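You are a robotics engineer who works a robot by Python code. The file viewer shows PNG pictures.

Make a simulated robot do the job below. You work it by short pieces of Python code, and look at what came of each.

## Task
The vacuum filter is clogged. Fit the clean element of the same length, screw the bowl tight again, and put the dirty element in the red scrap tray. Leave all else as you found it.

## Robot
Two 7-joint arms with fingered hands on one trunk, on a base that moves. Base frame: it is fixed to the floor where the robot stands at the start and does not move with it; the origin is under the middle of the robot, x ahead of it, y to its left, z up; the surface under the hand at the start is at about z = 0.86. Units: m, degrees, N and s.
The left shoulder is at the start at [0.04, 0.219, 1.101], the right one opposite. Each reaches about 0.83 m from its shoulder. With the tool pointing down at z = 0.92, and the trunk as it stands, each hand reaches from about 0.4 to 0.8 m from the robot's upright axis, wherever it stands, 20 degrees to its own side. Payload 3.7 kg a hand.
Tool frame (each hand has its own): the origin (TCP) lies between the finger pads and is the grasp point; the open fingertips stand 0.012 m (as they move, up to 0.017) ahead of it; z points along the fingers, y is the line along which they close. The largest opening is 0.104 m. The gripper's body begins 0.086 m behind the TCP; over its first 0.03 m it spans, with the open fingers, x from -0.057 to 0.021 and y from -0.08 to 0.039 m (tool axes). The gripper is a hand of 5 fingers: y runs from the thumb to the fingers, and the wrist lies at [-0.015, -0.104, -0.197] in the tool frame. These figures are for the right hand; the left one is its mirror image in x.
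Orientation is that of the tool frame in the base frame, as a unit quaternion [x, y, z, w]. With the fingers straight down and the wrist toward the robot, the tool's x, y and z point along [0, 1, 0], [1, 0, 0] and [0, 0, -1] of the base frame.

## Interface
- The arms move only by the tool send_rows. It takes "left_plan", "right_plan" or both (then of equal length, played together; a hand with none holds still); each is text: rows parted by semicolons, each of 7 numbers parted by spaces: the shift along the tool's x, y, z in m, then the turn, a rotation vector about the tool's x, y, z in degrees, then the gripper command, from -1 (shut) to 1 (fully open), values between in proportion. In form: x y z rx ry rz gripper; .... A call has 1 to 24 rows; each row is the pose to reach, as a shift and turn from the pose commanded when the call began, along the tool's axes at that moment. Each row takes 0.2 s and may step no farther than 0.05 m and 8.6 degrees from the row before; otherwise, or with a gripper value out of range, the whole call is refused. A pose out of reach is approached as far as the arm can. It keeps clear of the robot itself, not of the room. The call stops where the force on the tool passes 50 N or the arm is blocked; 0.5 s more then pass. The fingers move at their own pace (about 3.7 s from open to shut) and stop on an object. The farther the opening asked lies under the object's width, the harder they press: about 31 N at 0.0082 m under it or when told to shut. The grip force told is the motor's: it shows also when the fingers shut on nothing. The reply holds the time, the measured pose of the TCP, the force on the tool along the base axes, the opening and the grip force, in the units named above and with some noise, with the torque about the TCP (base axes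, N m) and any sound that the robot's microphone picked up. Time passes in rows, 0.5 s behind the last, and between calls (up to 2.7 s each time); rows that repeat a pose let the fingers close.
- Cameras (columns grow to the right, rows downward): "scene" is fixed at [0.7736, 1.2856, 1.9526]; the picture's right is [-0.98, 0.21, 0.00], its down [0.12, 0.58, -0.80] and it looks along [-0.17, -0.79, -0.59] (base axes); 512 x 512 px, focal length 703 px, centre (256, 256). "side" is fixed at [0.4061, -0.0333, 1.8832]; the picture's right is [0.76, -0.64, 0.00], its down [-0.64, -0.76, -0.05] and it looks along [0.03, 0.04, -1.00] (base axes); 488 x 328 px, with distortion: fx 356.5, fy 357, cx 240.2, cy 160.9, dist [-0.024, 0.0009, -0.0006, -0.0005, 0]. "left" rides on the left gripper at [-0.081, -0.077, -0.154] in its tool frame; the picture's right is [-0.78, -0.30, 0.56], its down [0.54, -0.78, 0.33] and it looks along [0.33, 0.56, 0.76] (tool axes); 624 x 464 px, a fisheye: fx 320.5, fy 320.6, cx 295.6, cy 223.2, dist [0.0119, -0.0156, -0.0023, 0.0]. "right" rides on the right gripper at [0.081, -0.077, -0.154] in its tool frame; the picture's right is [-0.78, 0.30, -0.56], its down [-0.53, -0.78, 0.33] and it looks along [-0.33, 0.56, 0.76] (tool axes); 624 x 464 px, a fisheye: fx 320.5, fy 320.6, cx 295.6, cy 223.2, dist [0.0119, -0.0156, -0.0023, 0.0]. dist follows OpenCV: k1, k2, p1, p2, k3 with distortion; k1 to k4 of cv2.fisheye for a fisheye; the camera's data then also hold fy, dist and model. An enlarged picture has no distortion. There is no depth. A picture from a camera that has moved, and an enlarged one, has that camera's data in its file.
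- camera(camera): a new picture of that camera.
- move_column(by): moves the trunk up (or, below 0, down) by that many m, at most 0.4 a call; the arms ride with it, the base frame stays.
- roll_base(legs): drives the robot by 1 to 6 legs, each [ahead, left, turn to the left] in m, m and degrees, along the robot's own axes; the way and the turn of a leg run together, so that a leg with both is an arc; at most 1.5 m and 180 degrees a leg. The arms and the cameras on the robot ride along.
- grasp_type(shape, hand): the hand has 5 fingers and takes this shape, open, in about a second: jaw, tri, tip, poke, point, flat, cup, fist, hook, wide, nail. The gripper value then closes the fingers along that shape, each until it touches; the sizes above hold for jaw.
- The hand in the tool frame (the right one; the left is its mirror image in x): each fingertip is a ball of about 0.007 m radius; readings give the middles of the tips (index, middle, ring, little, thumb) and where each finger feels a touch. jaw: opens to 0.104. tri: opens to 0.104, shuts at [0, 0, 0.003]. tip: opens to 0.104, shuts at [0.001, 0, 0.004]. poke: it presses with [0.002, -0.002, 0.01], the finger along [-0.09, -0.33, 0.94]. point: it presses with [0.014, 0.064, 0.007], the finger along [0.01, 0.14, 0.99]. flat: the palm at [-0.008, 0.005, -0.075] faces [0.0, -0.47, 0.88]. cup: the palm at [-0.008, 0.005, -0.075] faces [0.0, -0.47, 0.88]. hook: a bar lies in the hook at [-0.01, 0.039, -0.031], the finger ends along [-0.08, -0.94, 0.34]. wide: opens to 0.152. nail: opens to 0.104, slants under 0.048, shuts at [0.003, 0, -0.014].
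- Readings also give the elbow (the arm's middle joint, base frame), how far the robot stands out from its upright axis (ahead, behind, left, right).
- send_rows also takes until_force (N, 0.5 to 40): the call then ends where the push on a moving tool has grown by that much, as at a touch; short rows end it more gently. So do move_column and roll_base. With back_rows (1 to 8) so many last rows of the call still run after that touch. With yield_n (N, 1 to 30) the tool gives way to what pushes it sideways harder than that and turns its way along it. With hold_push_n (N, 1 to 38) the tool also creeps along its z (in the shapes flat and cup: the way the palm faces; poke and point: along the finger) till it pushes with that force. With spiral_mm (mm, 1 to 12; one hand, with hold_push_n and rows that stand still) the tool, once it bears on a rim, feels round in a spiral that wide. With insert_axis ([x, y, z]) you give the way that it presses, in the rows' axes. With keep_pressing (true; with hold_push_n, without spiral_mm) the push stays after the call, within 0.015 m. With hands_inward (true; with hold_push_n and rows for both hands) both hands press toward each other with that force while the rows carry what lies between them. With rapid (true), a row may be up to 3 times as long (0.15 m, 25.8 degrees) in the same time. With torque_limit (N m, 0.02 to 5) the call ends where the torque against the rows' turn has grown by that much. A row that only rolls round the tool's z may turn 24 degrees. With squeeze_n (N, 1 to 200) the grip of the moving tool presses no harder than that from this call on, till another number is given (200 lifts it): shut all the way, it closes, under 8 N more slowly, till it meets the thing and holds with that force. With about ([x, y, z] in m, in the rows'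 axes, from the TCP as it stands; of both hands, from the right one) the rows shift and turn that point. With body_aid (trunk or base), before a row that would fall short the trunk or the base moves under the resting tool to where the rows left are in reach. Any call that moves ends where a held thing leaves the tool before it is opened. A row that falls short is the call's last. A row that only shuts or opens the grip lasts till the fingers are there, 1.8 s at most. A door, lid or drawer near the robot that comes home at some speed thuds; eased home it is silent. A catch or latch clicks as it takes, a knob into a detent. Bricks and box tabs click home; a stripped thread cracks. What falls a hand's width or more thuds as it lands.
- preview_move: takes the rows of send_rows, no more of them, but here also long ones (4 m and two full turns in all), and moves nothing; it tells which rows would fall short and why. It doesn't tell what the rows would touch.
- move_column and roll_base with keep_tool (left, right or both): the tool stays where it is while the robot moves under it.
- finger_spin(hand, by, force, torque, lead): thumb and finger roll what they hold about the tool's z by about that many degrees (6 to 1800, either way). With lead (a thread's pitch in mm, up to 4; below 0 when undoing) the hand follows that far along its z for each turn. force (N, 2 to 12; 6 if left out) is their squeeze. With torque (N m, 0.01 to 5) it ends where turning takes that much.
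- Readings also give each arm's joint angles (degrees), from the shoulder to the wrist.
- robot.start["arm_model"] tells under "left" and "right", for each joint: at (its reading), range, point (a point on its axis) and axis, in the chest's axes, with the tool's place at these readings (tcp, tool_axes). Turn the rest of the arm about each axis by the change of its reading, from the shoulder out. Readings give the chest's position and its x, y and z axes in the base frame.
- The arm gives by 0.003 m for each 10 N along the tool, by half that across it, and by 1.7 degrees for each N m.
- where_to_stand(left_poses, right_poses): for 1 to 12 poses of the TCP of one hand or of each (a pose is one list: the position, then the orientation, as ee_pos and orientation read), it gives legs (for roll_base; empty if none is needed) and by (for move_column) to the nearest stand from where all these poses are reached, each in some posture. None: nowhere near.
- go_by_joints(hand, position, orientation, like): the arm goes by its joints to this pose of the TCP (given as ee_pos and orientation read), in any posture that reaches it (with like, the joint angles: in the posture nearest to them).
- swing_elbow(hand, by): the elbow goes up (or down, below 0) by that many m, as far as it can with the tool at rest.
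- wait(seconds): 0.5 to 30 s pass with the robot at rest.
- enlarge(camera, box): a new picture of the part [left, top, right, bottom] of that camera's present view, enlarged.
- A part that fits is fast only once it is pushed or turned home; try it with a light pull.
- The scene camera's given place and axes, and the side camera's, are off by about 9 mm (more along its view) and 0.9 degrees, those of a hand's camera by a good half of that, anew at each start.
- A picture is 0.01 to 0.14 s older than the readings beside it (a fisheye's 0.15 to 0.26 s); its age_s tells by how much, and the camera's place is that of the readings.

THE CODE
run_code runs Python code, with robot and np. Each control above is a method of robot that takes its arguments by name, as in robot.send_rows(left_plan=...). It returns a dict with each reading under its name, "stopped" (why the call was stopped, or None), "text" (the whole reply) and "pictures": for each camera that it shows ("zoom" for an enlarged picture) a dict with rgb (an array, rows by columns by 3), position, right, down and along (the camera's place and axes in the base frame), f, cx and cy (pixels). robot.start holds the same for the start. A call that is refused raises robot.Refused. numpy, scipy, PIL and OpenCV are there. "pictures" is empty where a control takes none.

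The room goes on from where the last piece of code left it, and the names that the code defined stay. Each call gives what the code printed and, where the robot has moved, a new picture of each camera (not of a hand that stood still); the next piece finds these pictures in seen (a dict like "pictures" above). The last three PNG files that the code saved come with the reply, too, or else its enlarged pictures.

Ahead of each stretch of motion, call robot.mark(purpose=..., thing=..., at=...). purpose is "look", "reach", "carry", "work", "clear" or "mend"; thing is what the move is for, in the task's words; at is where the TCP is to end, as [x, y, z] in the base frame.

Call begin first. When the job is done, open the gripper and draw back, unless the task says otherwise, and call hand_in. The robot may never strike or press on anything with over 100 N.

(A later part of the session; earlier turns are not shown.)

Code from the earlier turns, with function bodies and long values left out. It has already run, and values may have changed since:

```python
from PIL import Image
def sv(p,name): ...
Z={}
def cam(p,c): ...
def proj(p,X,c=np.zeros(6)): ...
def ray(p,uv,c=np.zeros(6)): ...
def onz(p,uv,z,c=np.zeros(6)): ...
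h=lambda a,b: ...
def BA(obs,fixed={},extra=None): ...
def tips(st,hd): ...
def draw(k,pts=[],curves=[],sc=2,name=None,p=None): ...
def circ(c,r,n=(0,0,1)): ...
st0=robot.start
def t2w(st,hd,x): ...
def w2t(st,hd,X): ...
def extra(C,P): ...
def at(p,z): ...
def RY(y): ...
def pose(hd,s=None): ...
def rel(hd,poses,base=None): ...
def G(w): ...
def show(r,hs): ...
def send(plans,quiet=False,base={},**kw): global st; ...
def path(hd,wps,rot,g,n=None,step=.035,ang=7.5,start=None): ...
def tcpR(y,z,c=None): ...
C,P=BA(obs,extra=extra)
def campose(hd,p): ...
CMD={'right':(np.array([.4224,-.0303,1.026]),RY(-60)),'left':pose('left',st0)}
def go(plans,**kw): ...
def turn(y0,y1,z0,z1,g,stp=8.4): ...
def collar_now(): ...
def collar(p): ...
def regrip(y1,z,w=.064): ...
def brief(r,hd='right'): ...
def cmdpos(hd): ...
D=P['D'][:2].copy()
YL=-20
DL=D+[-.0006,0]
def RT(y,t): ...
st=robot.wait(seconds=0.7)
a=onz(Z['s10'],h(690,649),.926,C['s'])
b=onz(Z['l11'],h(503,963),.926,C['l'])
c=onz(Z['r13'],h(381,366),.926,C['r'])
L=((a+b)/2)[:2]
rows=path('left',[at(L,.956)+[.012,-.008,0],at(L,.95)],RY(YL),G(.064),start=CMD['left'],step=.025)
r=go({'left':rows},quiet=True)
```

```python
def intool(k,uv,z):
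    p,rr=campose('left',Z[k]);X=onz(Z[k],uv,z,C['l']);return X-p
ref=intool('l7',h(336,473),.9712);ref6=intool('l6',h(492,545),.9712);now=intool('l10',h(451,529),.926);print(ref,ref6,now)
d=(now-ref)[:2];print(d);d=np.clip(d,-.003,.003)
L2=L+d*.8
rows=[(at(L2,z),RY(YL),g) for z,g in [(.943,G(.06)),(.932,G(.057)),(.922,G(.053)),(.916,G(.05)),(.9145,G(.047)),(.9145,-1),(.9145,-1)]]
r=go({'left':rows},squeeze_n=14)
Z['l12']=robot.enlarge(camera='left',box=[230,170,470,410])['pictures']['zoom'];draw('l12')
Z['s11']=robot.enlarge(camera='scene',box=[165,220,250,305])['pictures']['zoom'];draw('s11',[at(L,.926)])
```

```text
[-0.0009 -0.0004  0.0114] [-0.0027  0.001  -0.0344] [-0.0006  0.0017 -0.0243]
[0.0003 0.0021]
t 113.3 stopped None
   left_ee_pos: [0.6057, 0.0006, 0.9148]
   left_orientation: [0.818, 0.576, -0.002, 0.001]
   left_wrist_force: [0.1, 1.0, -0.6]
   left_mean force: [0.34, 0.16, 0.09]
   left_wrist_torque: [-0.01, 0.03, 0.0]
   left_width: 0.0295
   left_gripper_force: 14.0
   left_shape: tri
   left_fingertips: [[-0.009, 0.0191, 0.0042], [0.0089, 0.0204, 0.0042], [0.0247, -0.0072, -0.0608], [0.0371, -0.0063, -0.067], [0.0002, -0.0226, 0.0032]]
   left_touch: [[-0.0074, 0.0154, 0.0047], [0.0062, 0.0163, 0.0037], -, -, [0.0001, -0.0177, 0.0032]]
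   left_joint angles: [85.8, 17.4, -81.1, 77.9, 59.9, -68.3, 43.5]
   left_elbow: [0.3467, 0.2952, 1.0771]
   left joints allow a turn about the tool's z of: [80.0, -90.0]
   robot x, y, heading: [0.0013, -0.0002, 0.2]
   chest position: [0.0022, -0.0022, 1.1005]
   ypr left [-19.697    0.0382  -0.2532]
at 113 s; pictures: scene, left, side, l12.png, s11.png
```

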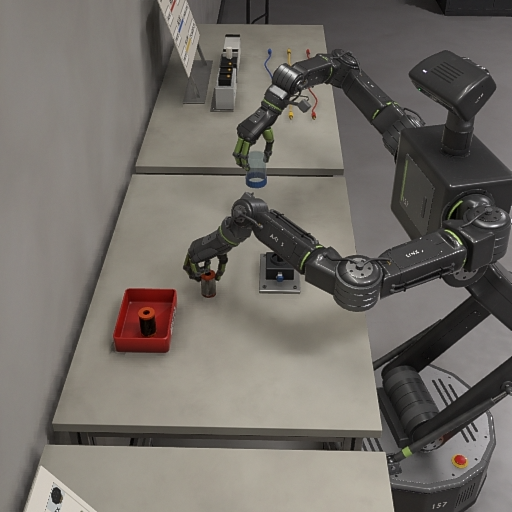

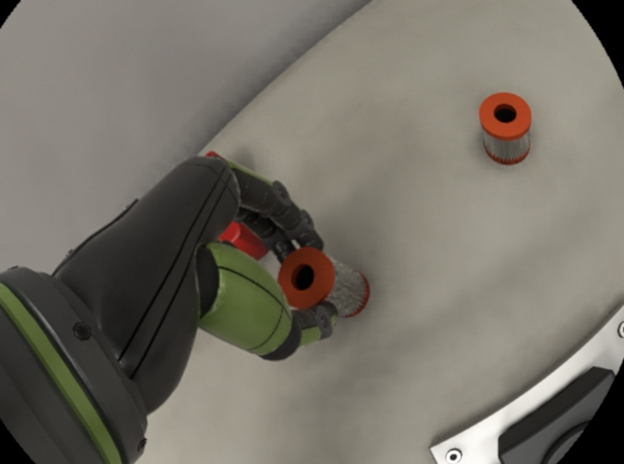

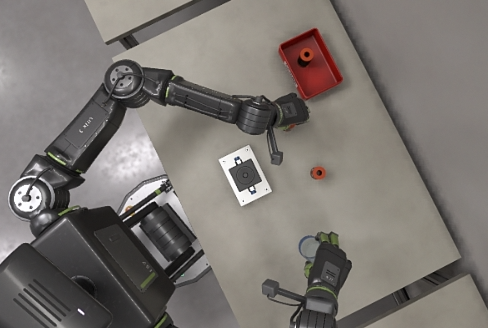

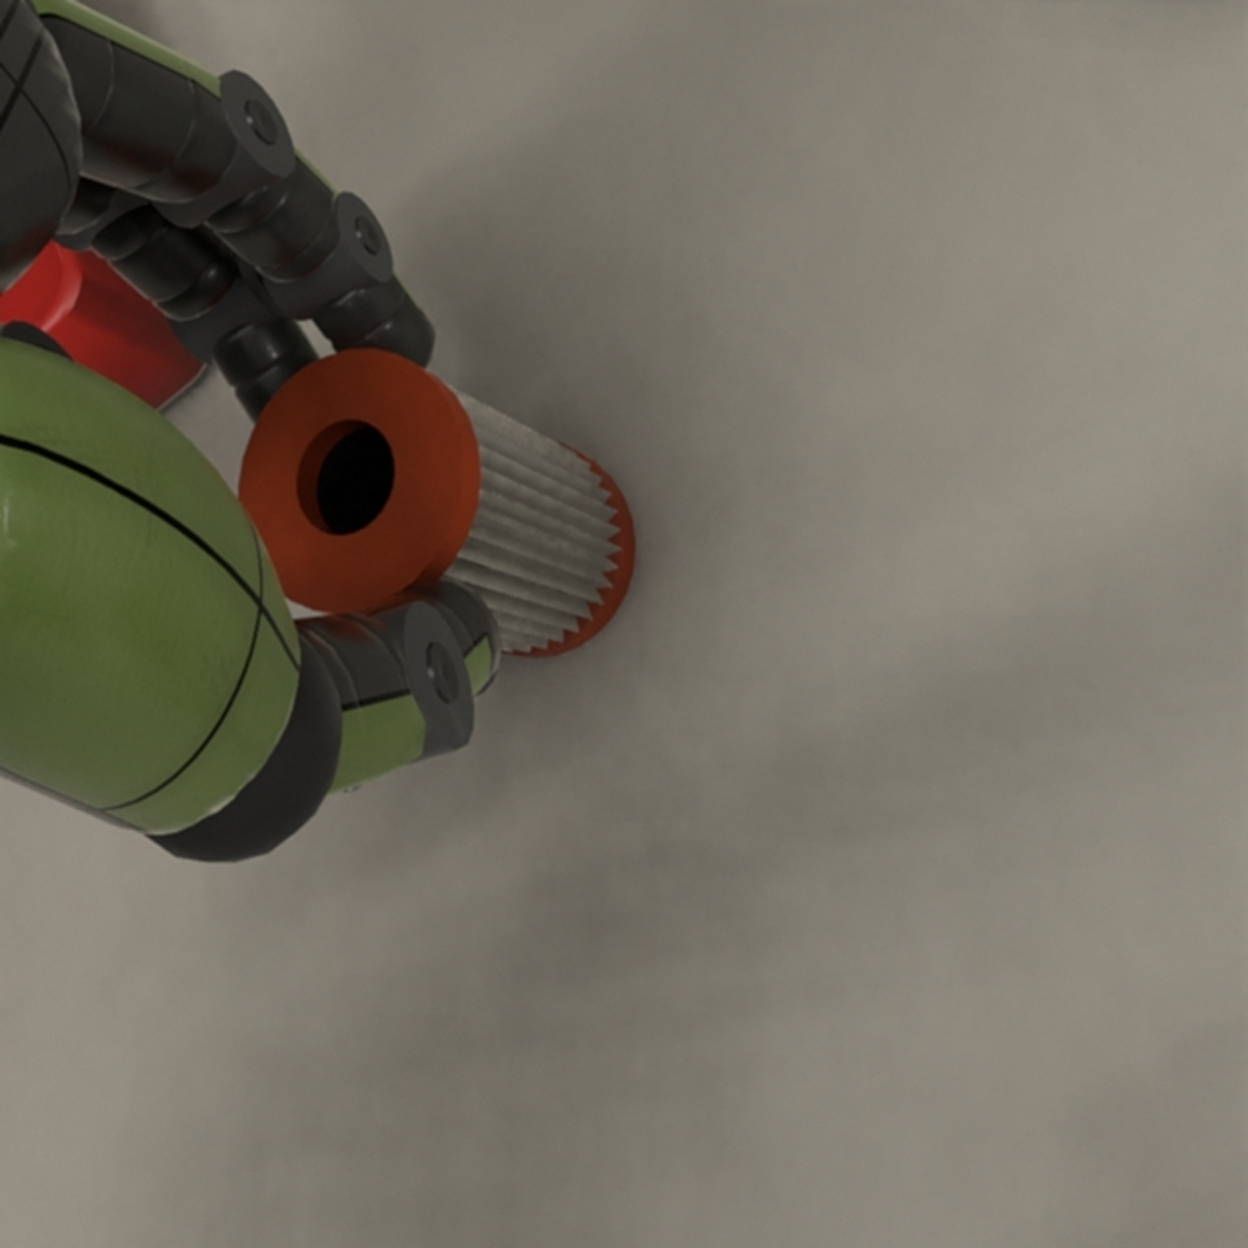

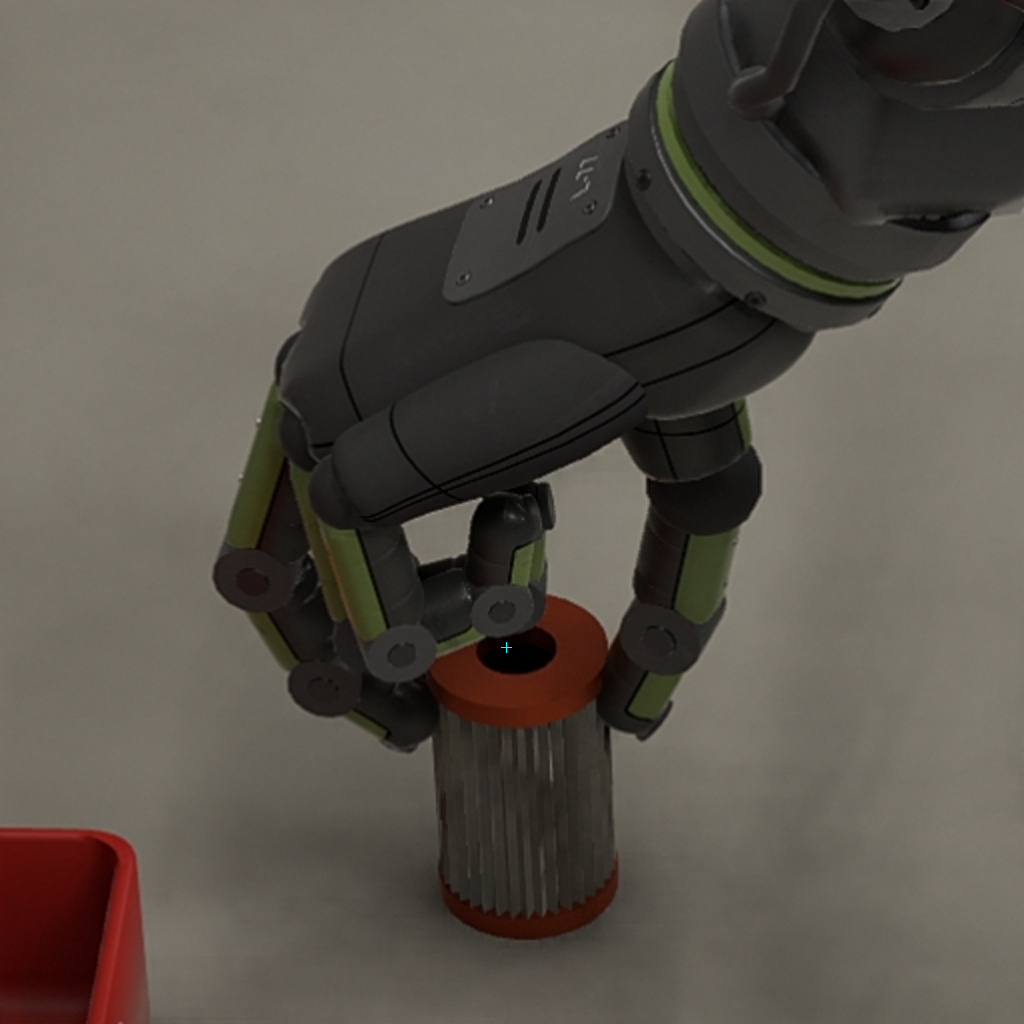

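```python
robot.mark(purpose='carry',thing='clean element onto the filter spigot',at=list(at(DL,.959)))
DI=DL+[.0002,.0008]
rows=path('left',[at(L2,.935),[.55,-.009,.992],at(DI,1.007)+[.025,.004,0],at(DI,.993)],RY(YL),-1,start=CMD['left'],step=.03)
rows.append((at(DI,.991),RY(YL),-1))
print(np.array([p for p,_,_ in rows]))
r=go({'left':rows})
Z['l13']=robot.enlarge(camera='left',box=[230,170,470,410])['pictures']['zoom'];draw('l13',[P[b] for b in ['B1','B2','B3','B4']],[circ(at(D,1.0025),.018),circ(at(D,.943),.018)])
Z['r14']=robot.enlarge(camera='right',box=[20,20,160,200])['pictures']['zoom'];draw('r14',[P[b] for b in ['B1','B2','B3','B4']],[circ(at(D,1.0025),.018),circ(at(D,.943),.018)])
Z['s12']=robot.enlarge(camera='scene',box=[236,200,321,285])['pictures']['zoom'];draw('s12',[],[circ(at(D,1.0025),.018),circ(at(D,.943),.018)])
```

```text
[[ 0.607   0.0018  0.9302]
 [ 0.6035  0.0012  0.9486]
 [ 0.5867 -0.0021  0.9697]
 [ 0.561  -0.0069  0.9875]
 [ 0.5355 -0.0116  0.9959]
 [ 0.5067 -0.0168  1.0016]
 [ 0.4777 -0.0218  1.0053]
 [ 0.4528 -0.0261  1.0069]
 [ 0.4341 -0.0291  1.0026]
 [ 0.4212 -0.0312  0.993 ]
 [ 0.4212 -0.0312  0.991 ]]
t 115.9 stopped None
   left_ee_pos: [0.4232, -0.0307, 0.9925]
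   left_orientation: [0.818, 0.575, -0.002, 0.001]
   left_wrist_force: [-0.1, -0.2, -0.3]
   left_wrist_torque: [0.04, 0.01, 0.0]
   left_width: 0.0293
   left_gripper_force: 13.8
   left_shape: tri
   left_fingertips: [[-0.009, 0.0191, 0.0042], [0.0089, 0.0204, 0.0042], [0.0255, -0.0048, -0.0656], [0.0373, -0.0044, -0.07], [0.0002, -0.0226, 0.0032]]
   left_touch: [[-0.0072, 0.0156, 0.0043], [0.0059, 0.016, 0.004], -, -, [0.0005, -0.0184, 0.0033]]
   left_joint angles: [95.8, 19.9, -78.2, 115.4, 65.0, -90.2, 74.1]
   left_elbow: [0.3421, 0.3104, 1.1357]
   left joints allow a turn about the tool's z of: [210.0, -130.0]
   robot x, y, heading: [0.0013, -0.0002, 0.2]
   chest position: [0.0006, -0.0014, 1.1006]
   ypr left [-19.7907   0.0381  -0.2534]
at 116 s; pictures: scene, left, side, l13.png, r14.png, s12.png
```

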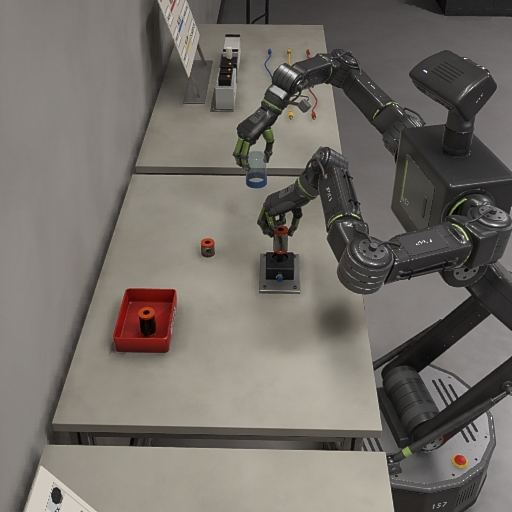

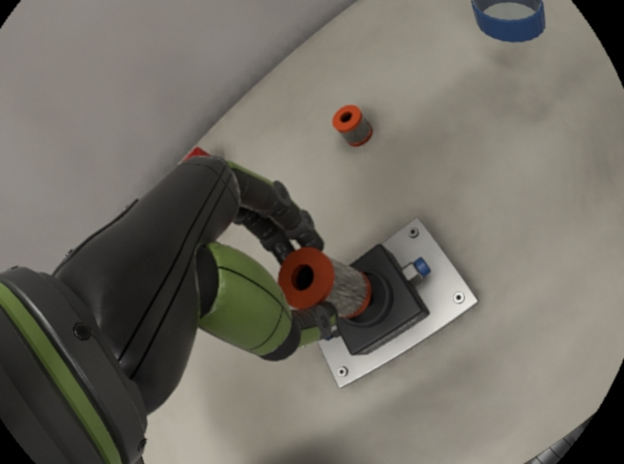

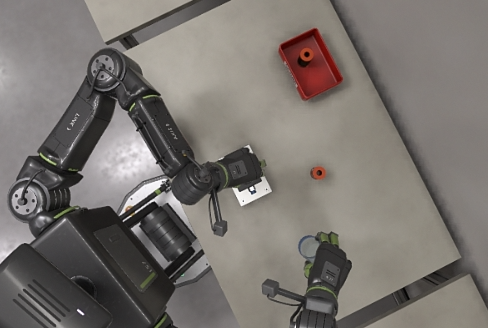

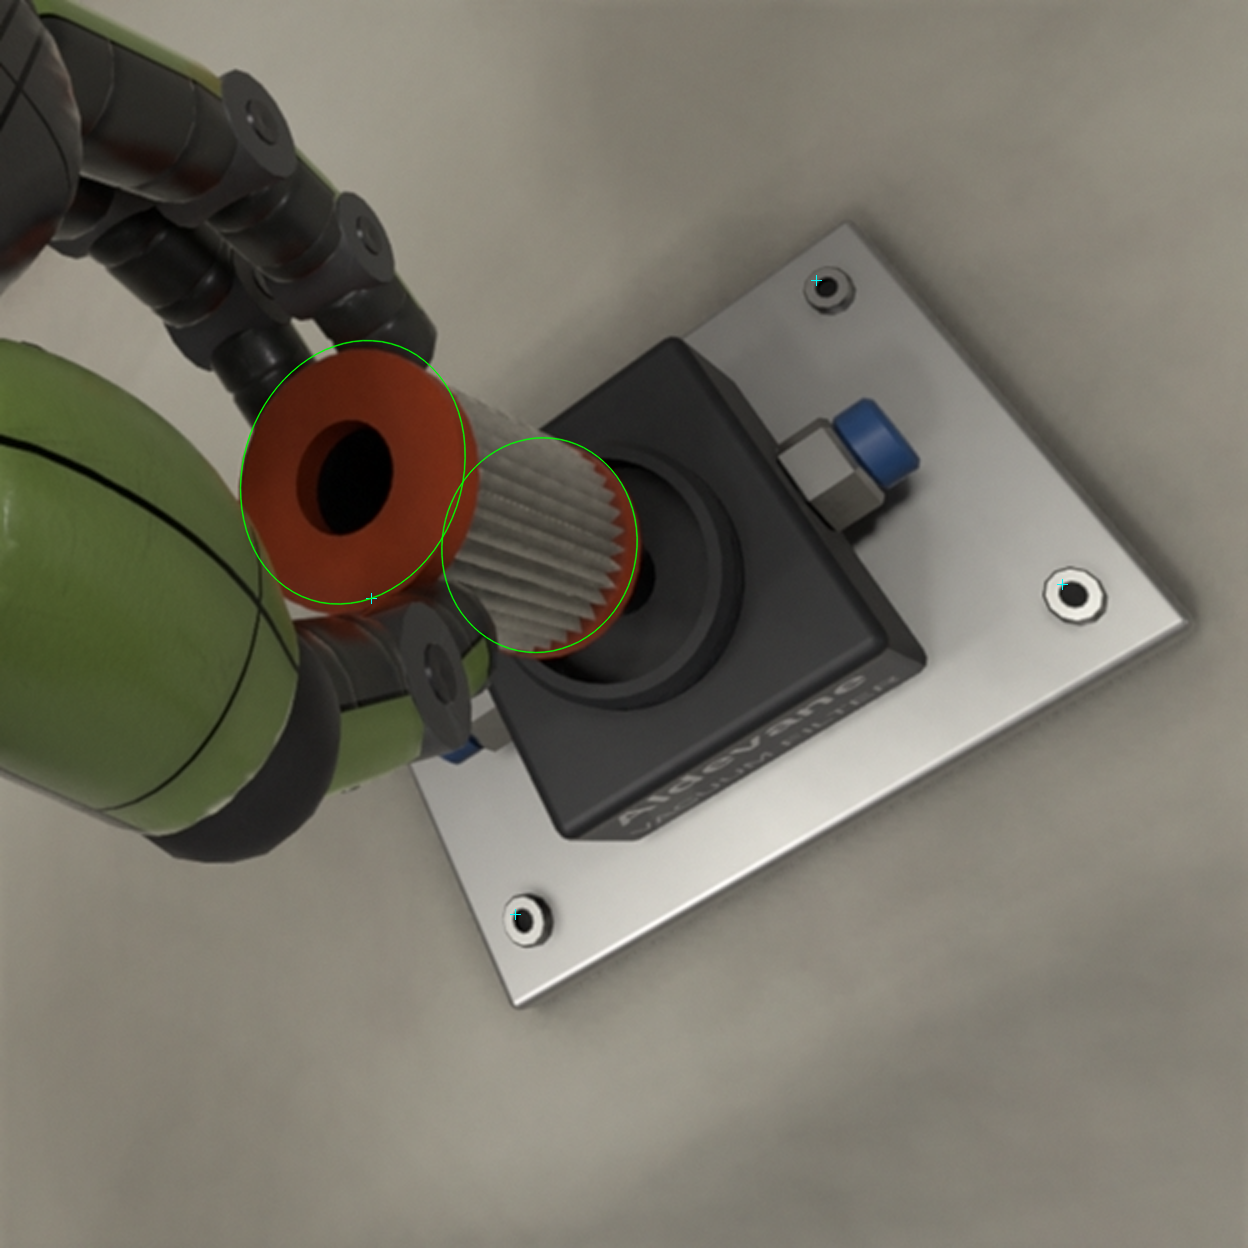

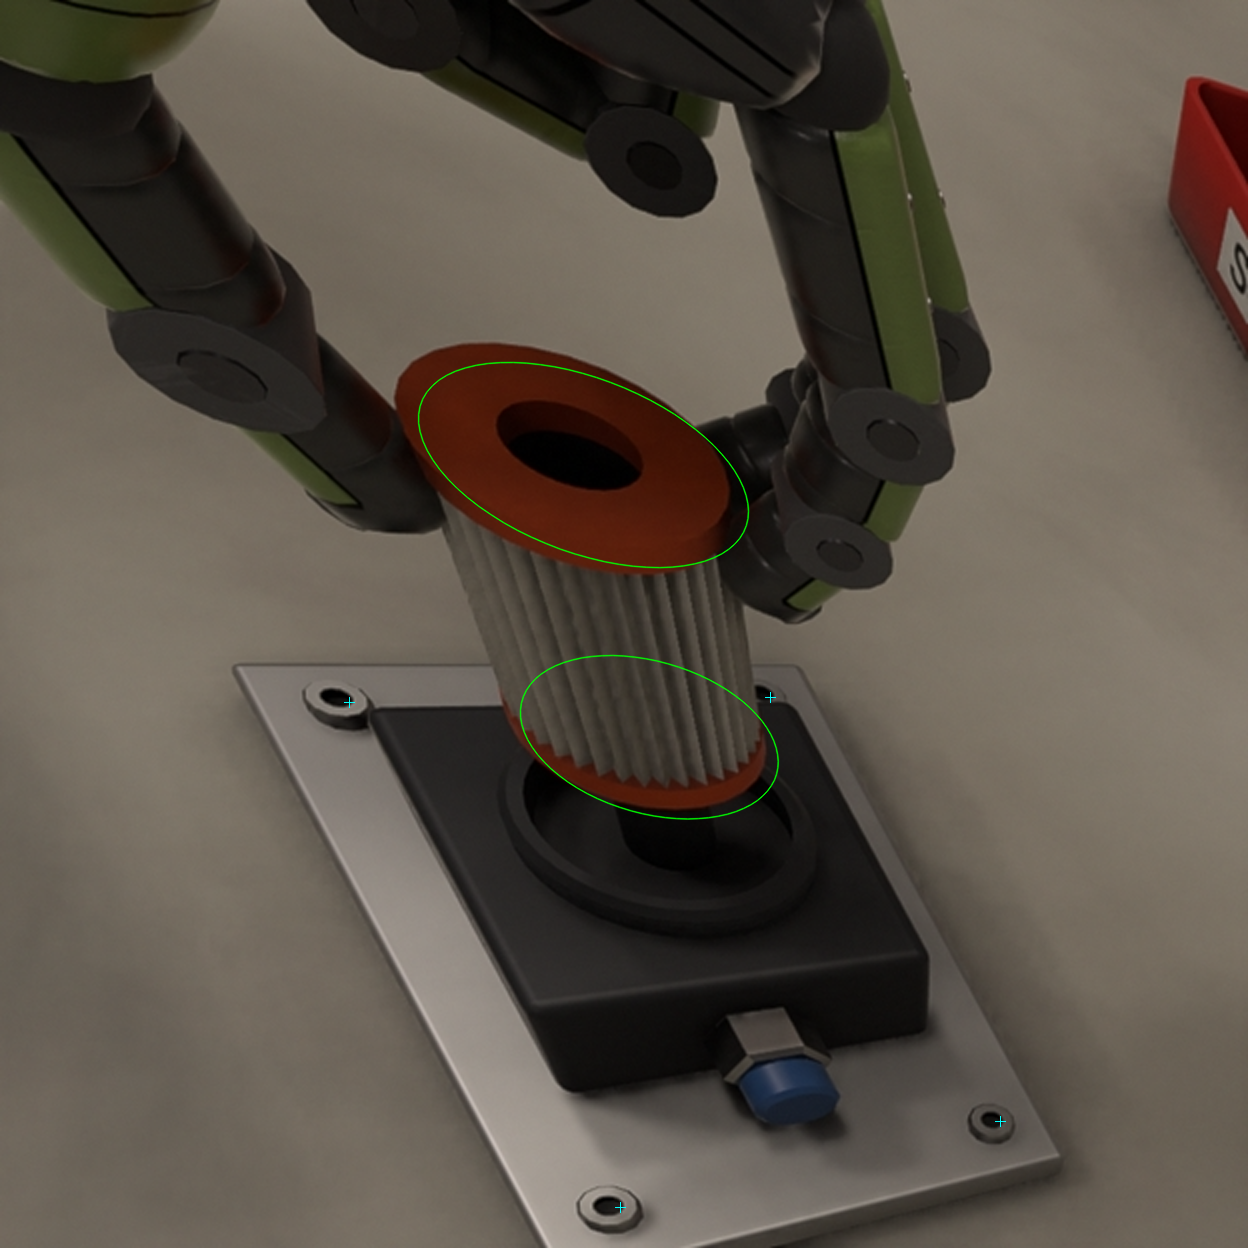

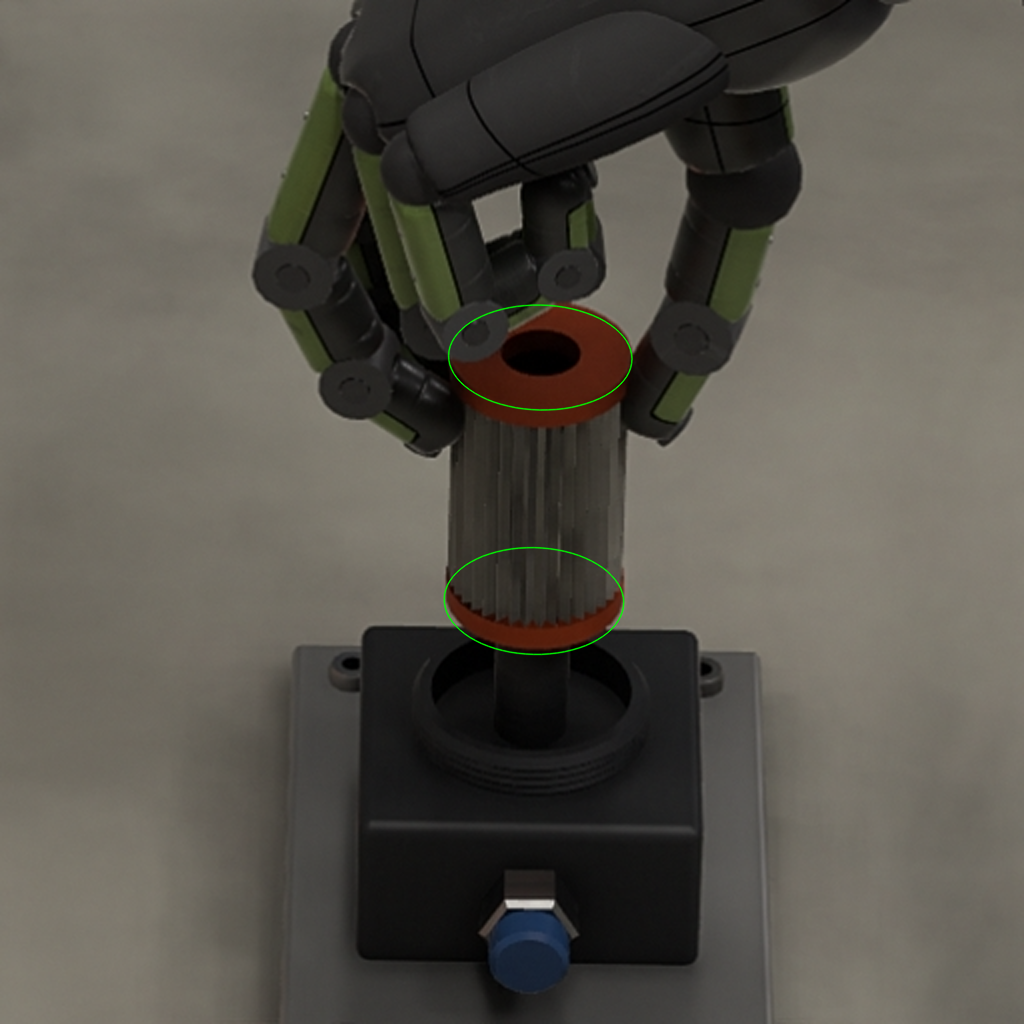

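```python
robot.mark(purpose='work',thing='clean element (press onto the spigot)',at=list(at(DI,.959)))
rows=[(at(DI,z),RY(YL),-1) for z in list(np.arange(.988,.963,-.003))+[.962,.960,.958,.956,.954,.952]]
r=go({'left':rows},until_force=6)
Z['l13']=robot.enlarge(camera='left',box=[230,170,470,410])['pictures']['zoom'];draw('l13')
Z['r14']=robot.enlarge(camera='right',box=[20,20,160,200])['pictures']['zoom'];draw('r14')
Z['s12']=robot.enlarge(camera='scene',box=[240,220,325,305])['pictures']['zoom'];draw('s12',[],[circ(P['D'],.018)])
```

```text
t 119.3 stopped stopped in row 15 (left hand): the force on the tool changed by as much as was asked; the commanded pose now lies on the row's line, as far along as the tool got
   left_ee_pos: [0.4213, -0.0315, 0.9591]
   left_orientation: [0.818, 0.575, 0.0, 0.003]
   left_wrist_force: [1.4, -0.6, 0.6]
   left_wrist_torque: [-0.01, -0.02, 0.01]
   left_width: 0.0263
   left_gripper_force: 14.0
   left_shape: tri
   left_fingertips: [[-0.009, 0.0191, 0.0042], [0.0073, 0.02, 0.0033], [0.0255, -0.0048, -0.0656], [0.0373, -0.0044, -0.07], [-0.0011, -0.0238, 0.0027]]
   left_touch: [[-0.0071, 0.0152, 0.0042], [0.0059, 0.0162, 0.0036], -, -, [-0.0012, -0.0179, 0.0029]]
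   left_joint angles: [92.1, 20.4, -80.9, 117.2, 60.0, -88.5, 75.6]
   left_elbow: [0.3435, 0.3118, 1.1153]
   left joints allow a turn about the tool's z of: [210.0, -130.0]
   robot x, y, heading: [0.0013, -0.0002, 0.2]
   chest position: [0.0005, -0.0014, 1.1006]
   stopped in row 15 (left hand): the force on the tool changed by as much as was asked; the commanded pose now lies on the row's line, as far along as the tool got
   ypr left [-19.7901  -0.2813  -0.1977]
at 119 s; pictures: scene, left, side, l13.png, r14.png, s12.png
```

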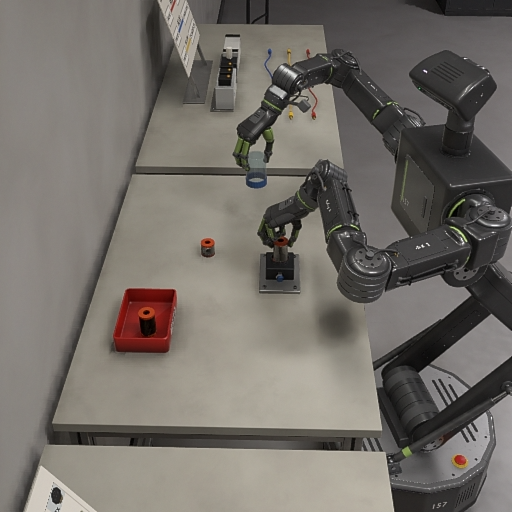

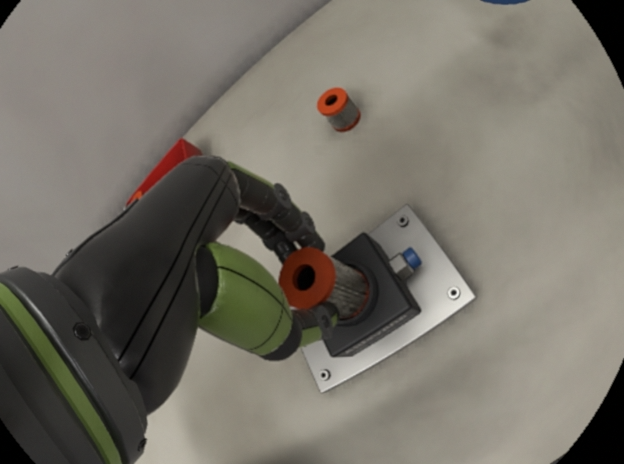

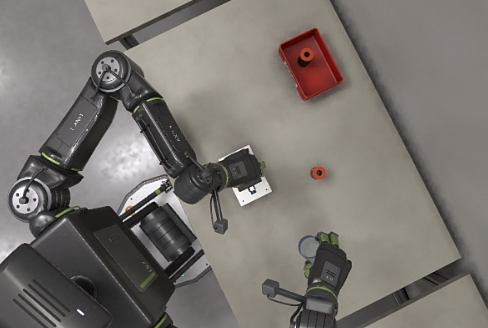

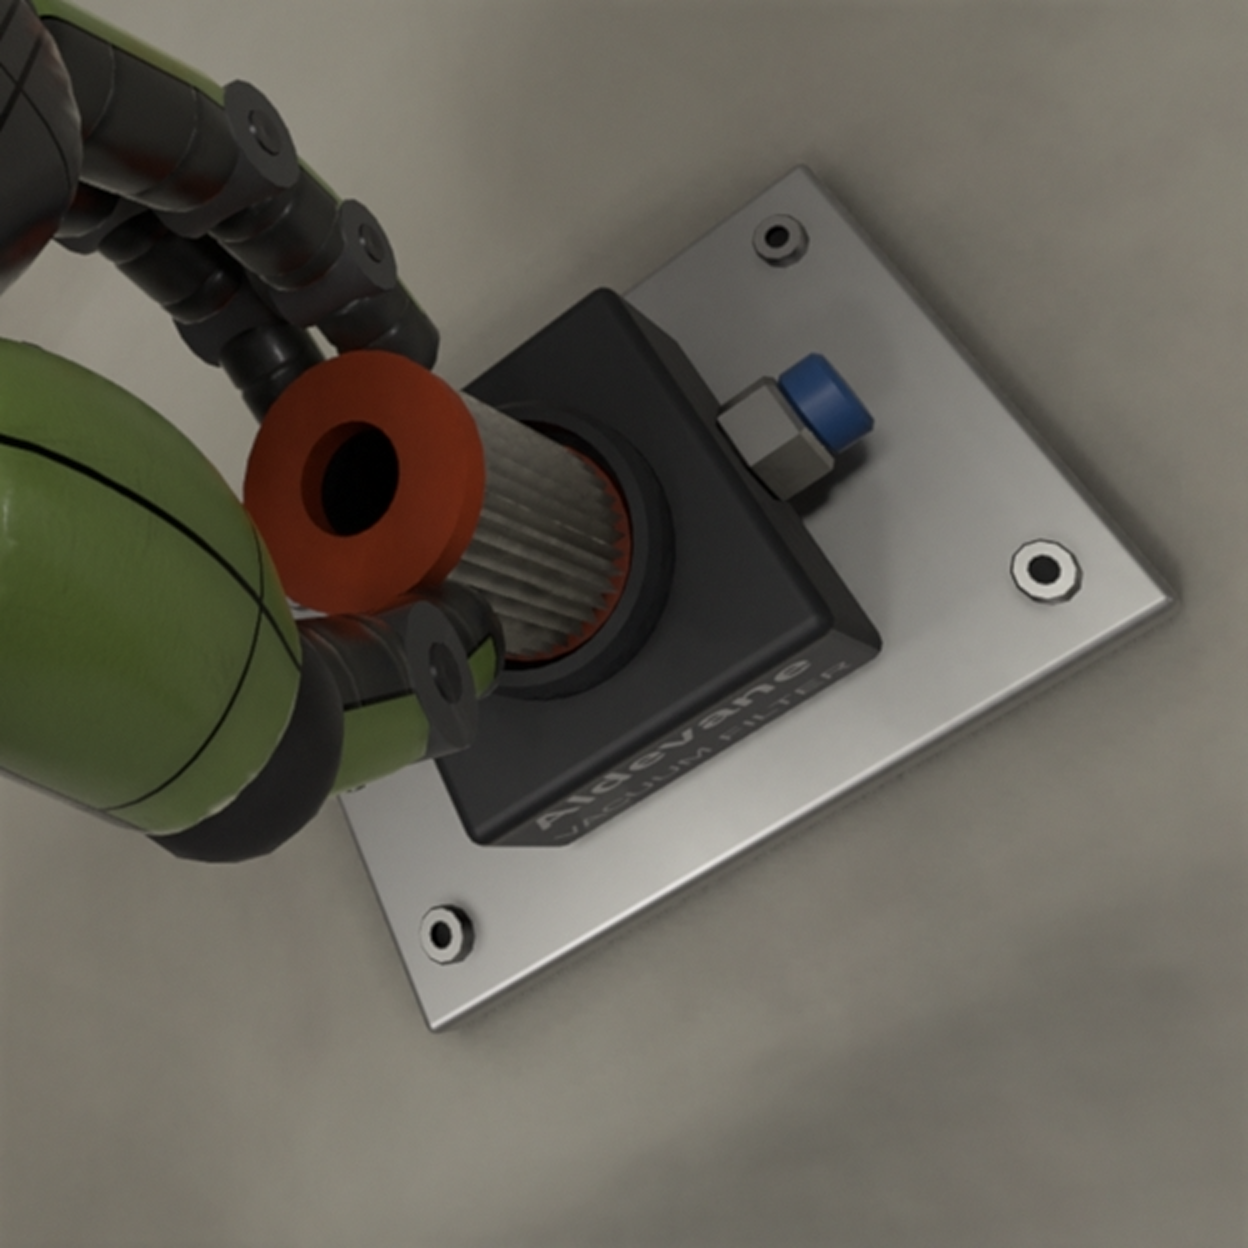

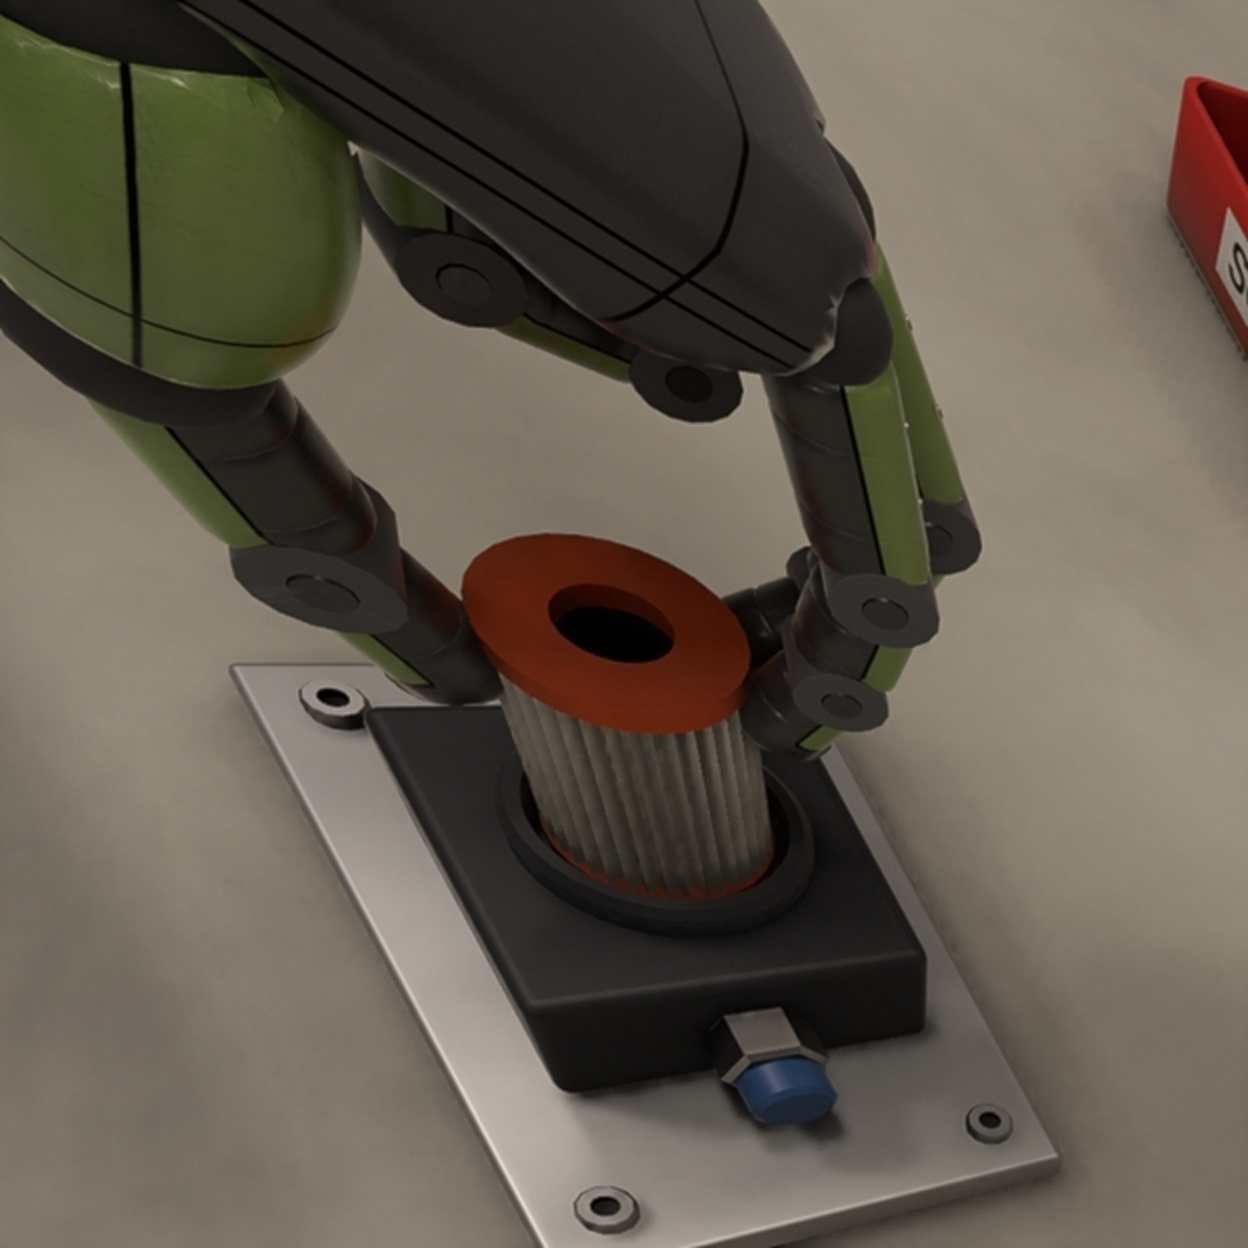

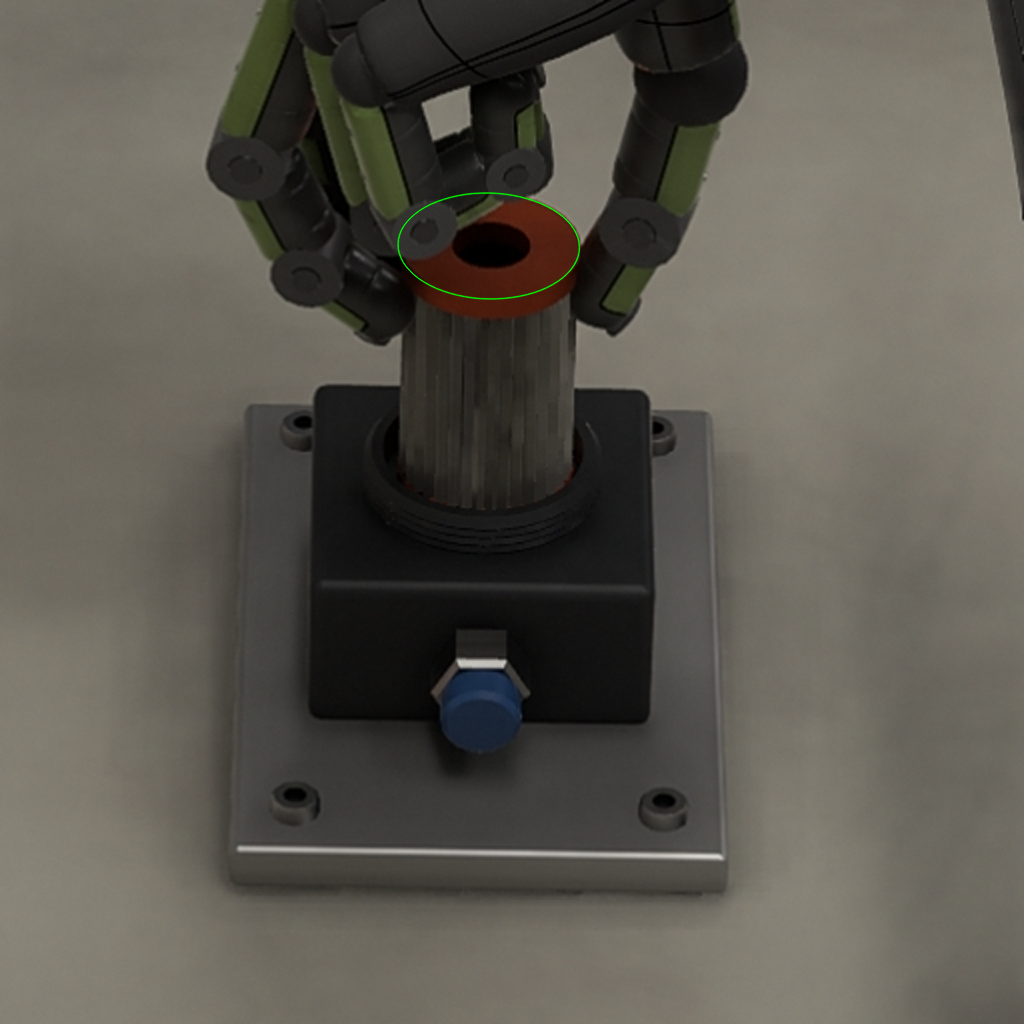

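```python
CMD['left']=(CMD['left'][0],RY(YL));CMD['left']=(cmdpos('left'),RY(YL));p=CMD['left'][0];print(p)
home=np.array([.40,.32,1.06])
rows=[(p,RY(YL),G(.056))]+[(p+[0,0,dz],RY(YL),1) for dz in [.008,.021,.036]]
rows+=path('left',[p+[0,.03,.066],home],RY(YL),1,start=rows[-1][:2])
t=robot.preview_move(left_plan=rel('left',rows,CMD['left']))['text'];print(len(rows),t)
print(proj(st0['pictures']['scene'],home+RY(YL).apply([[0,.06,0],[0,.03,-.1],[0,-.104,-.197]])))
assert t.startswith('every')
robot.mark(purpose='clear',thing='clean element',at=list(home))
r=go({'left':rows},quiet=True);brief(r,'left');assert r['stopped'] is None
Z['s13']=robot.enlarge(camera='scene',box=[240,220,325,305])['pictures']['zoom'];draw('s13',[],[circ(P['D'],.018)])
Z['r15']=robot.enlarge(camera='right',box=[130,170,370,410])['pictures']['zoom']
Image.fromarray(np.hstack([Z['r15']['rgb'],Z['r_free']['rgb']])).save('cmp.png')
Z['t5']=robot.enlarge(camera='side',box=[205,148,287,203])['pictures']['zoom'];draw('t5')
print(cmdpos('right'),CMD['right'][0]);brief(r)
```

```text
[ 0.4211 -0.0313  0.9583]
18 every row is in reach
left fingertips at the last pose, as now bent (base frame): [[0.415, 0.305, 1.056], [0.422, 0.321, 1.056], [0.404, 0.345, 1.125], [0.408, 0.357, 1.13], [0.378, 0.327, 1.057]]
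[[309.2689 310.5834]
 [327.9664 270.9174]
 [408.4834 233.2413]]
124.8 None [0.4007, 0.3198, 1.0591] yaw -20.1 F [-0.4, 0.7, -0.1] T [-0.01, -0.03, 0.01] 0.1038 0.0 []
[ 0.4298 -0.2702  1.0487] [ 0.43 -0.27  1.05]
124.8 None [0.4285, -0.2702, 1.0483] yaw 20.0 F [0.6, 0.5, -1.0] T [-0.01, 0.0, 0.0] 0.039 31.0 []
at 125 s; pictures: scene, left, side, s13.png, cmp.png, t5.png
```

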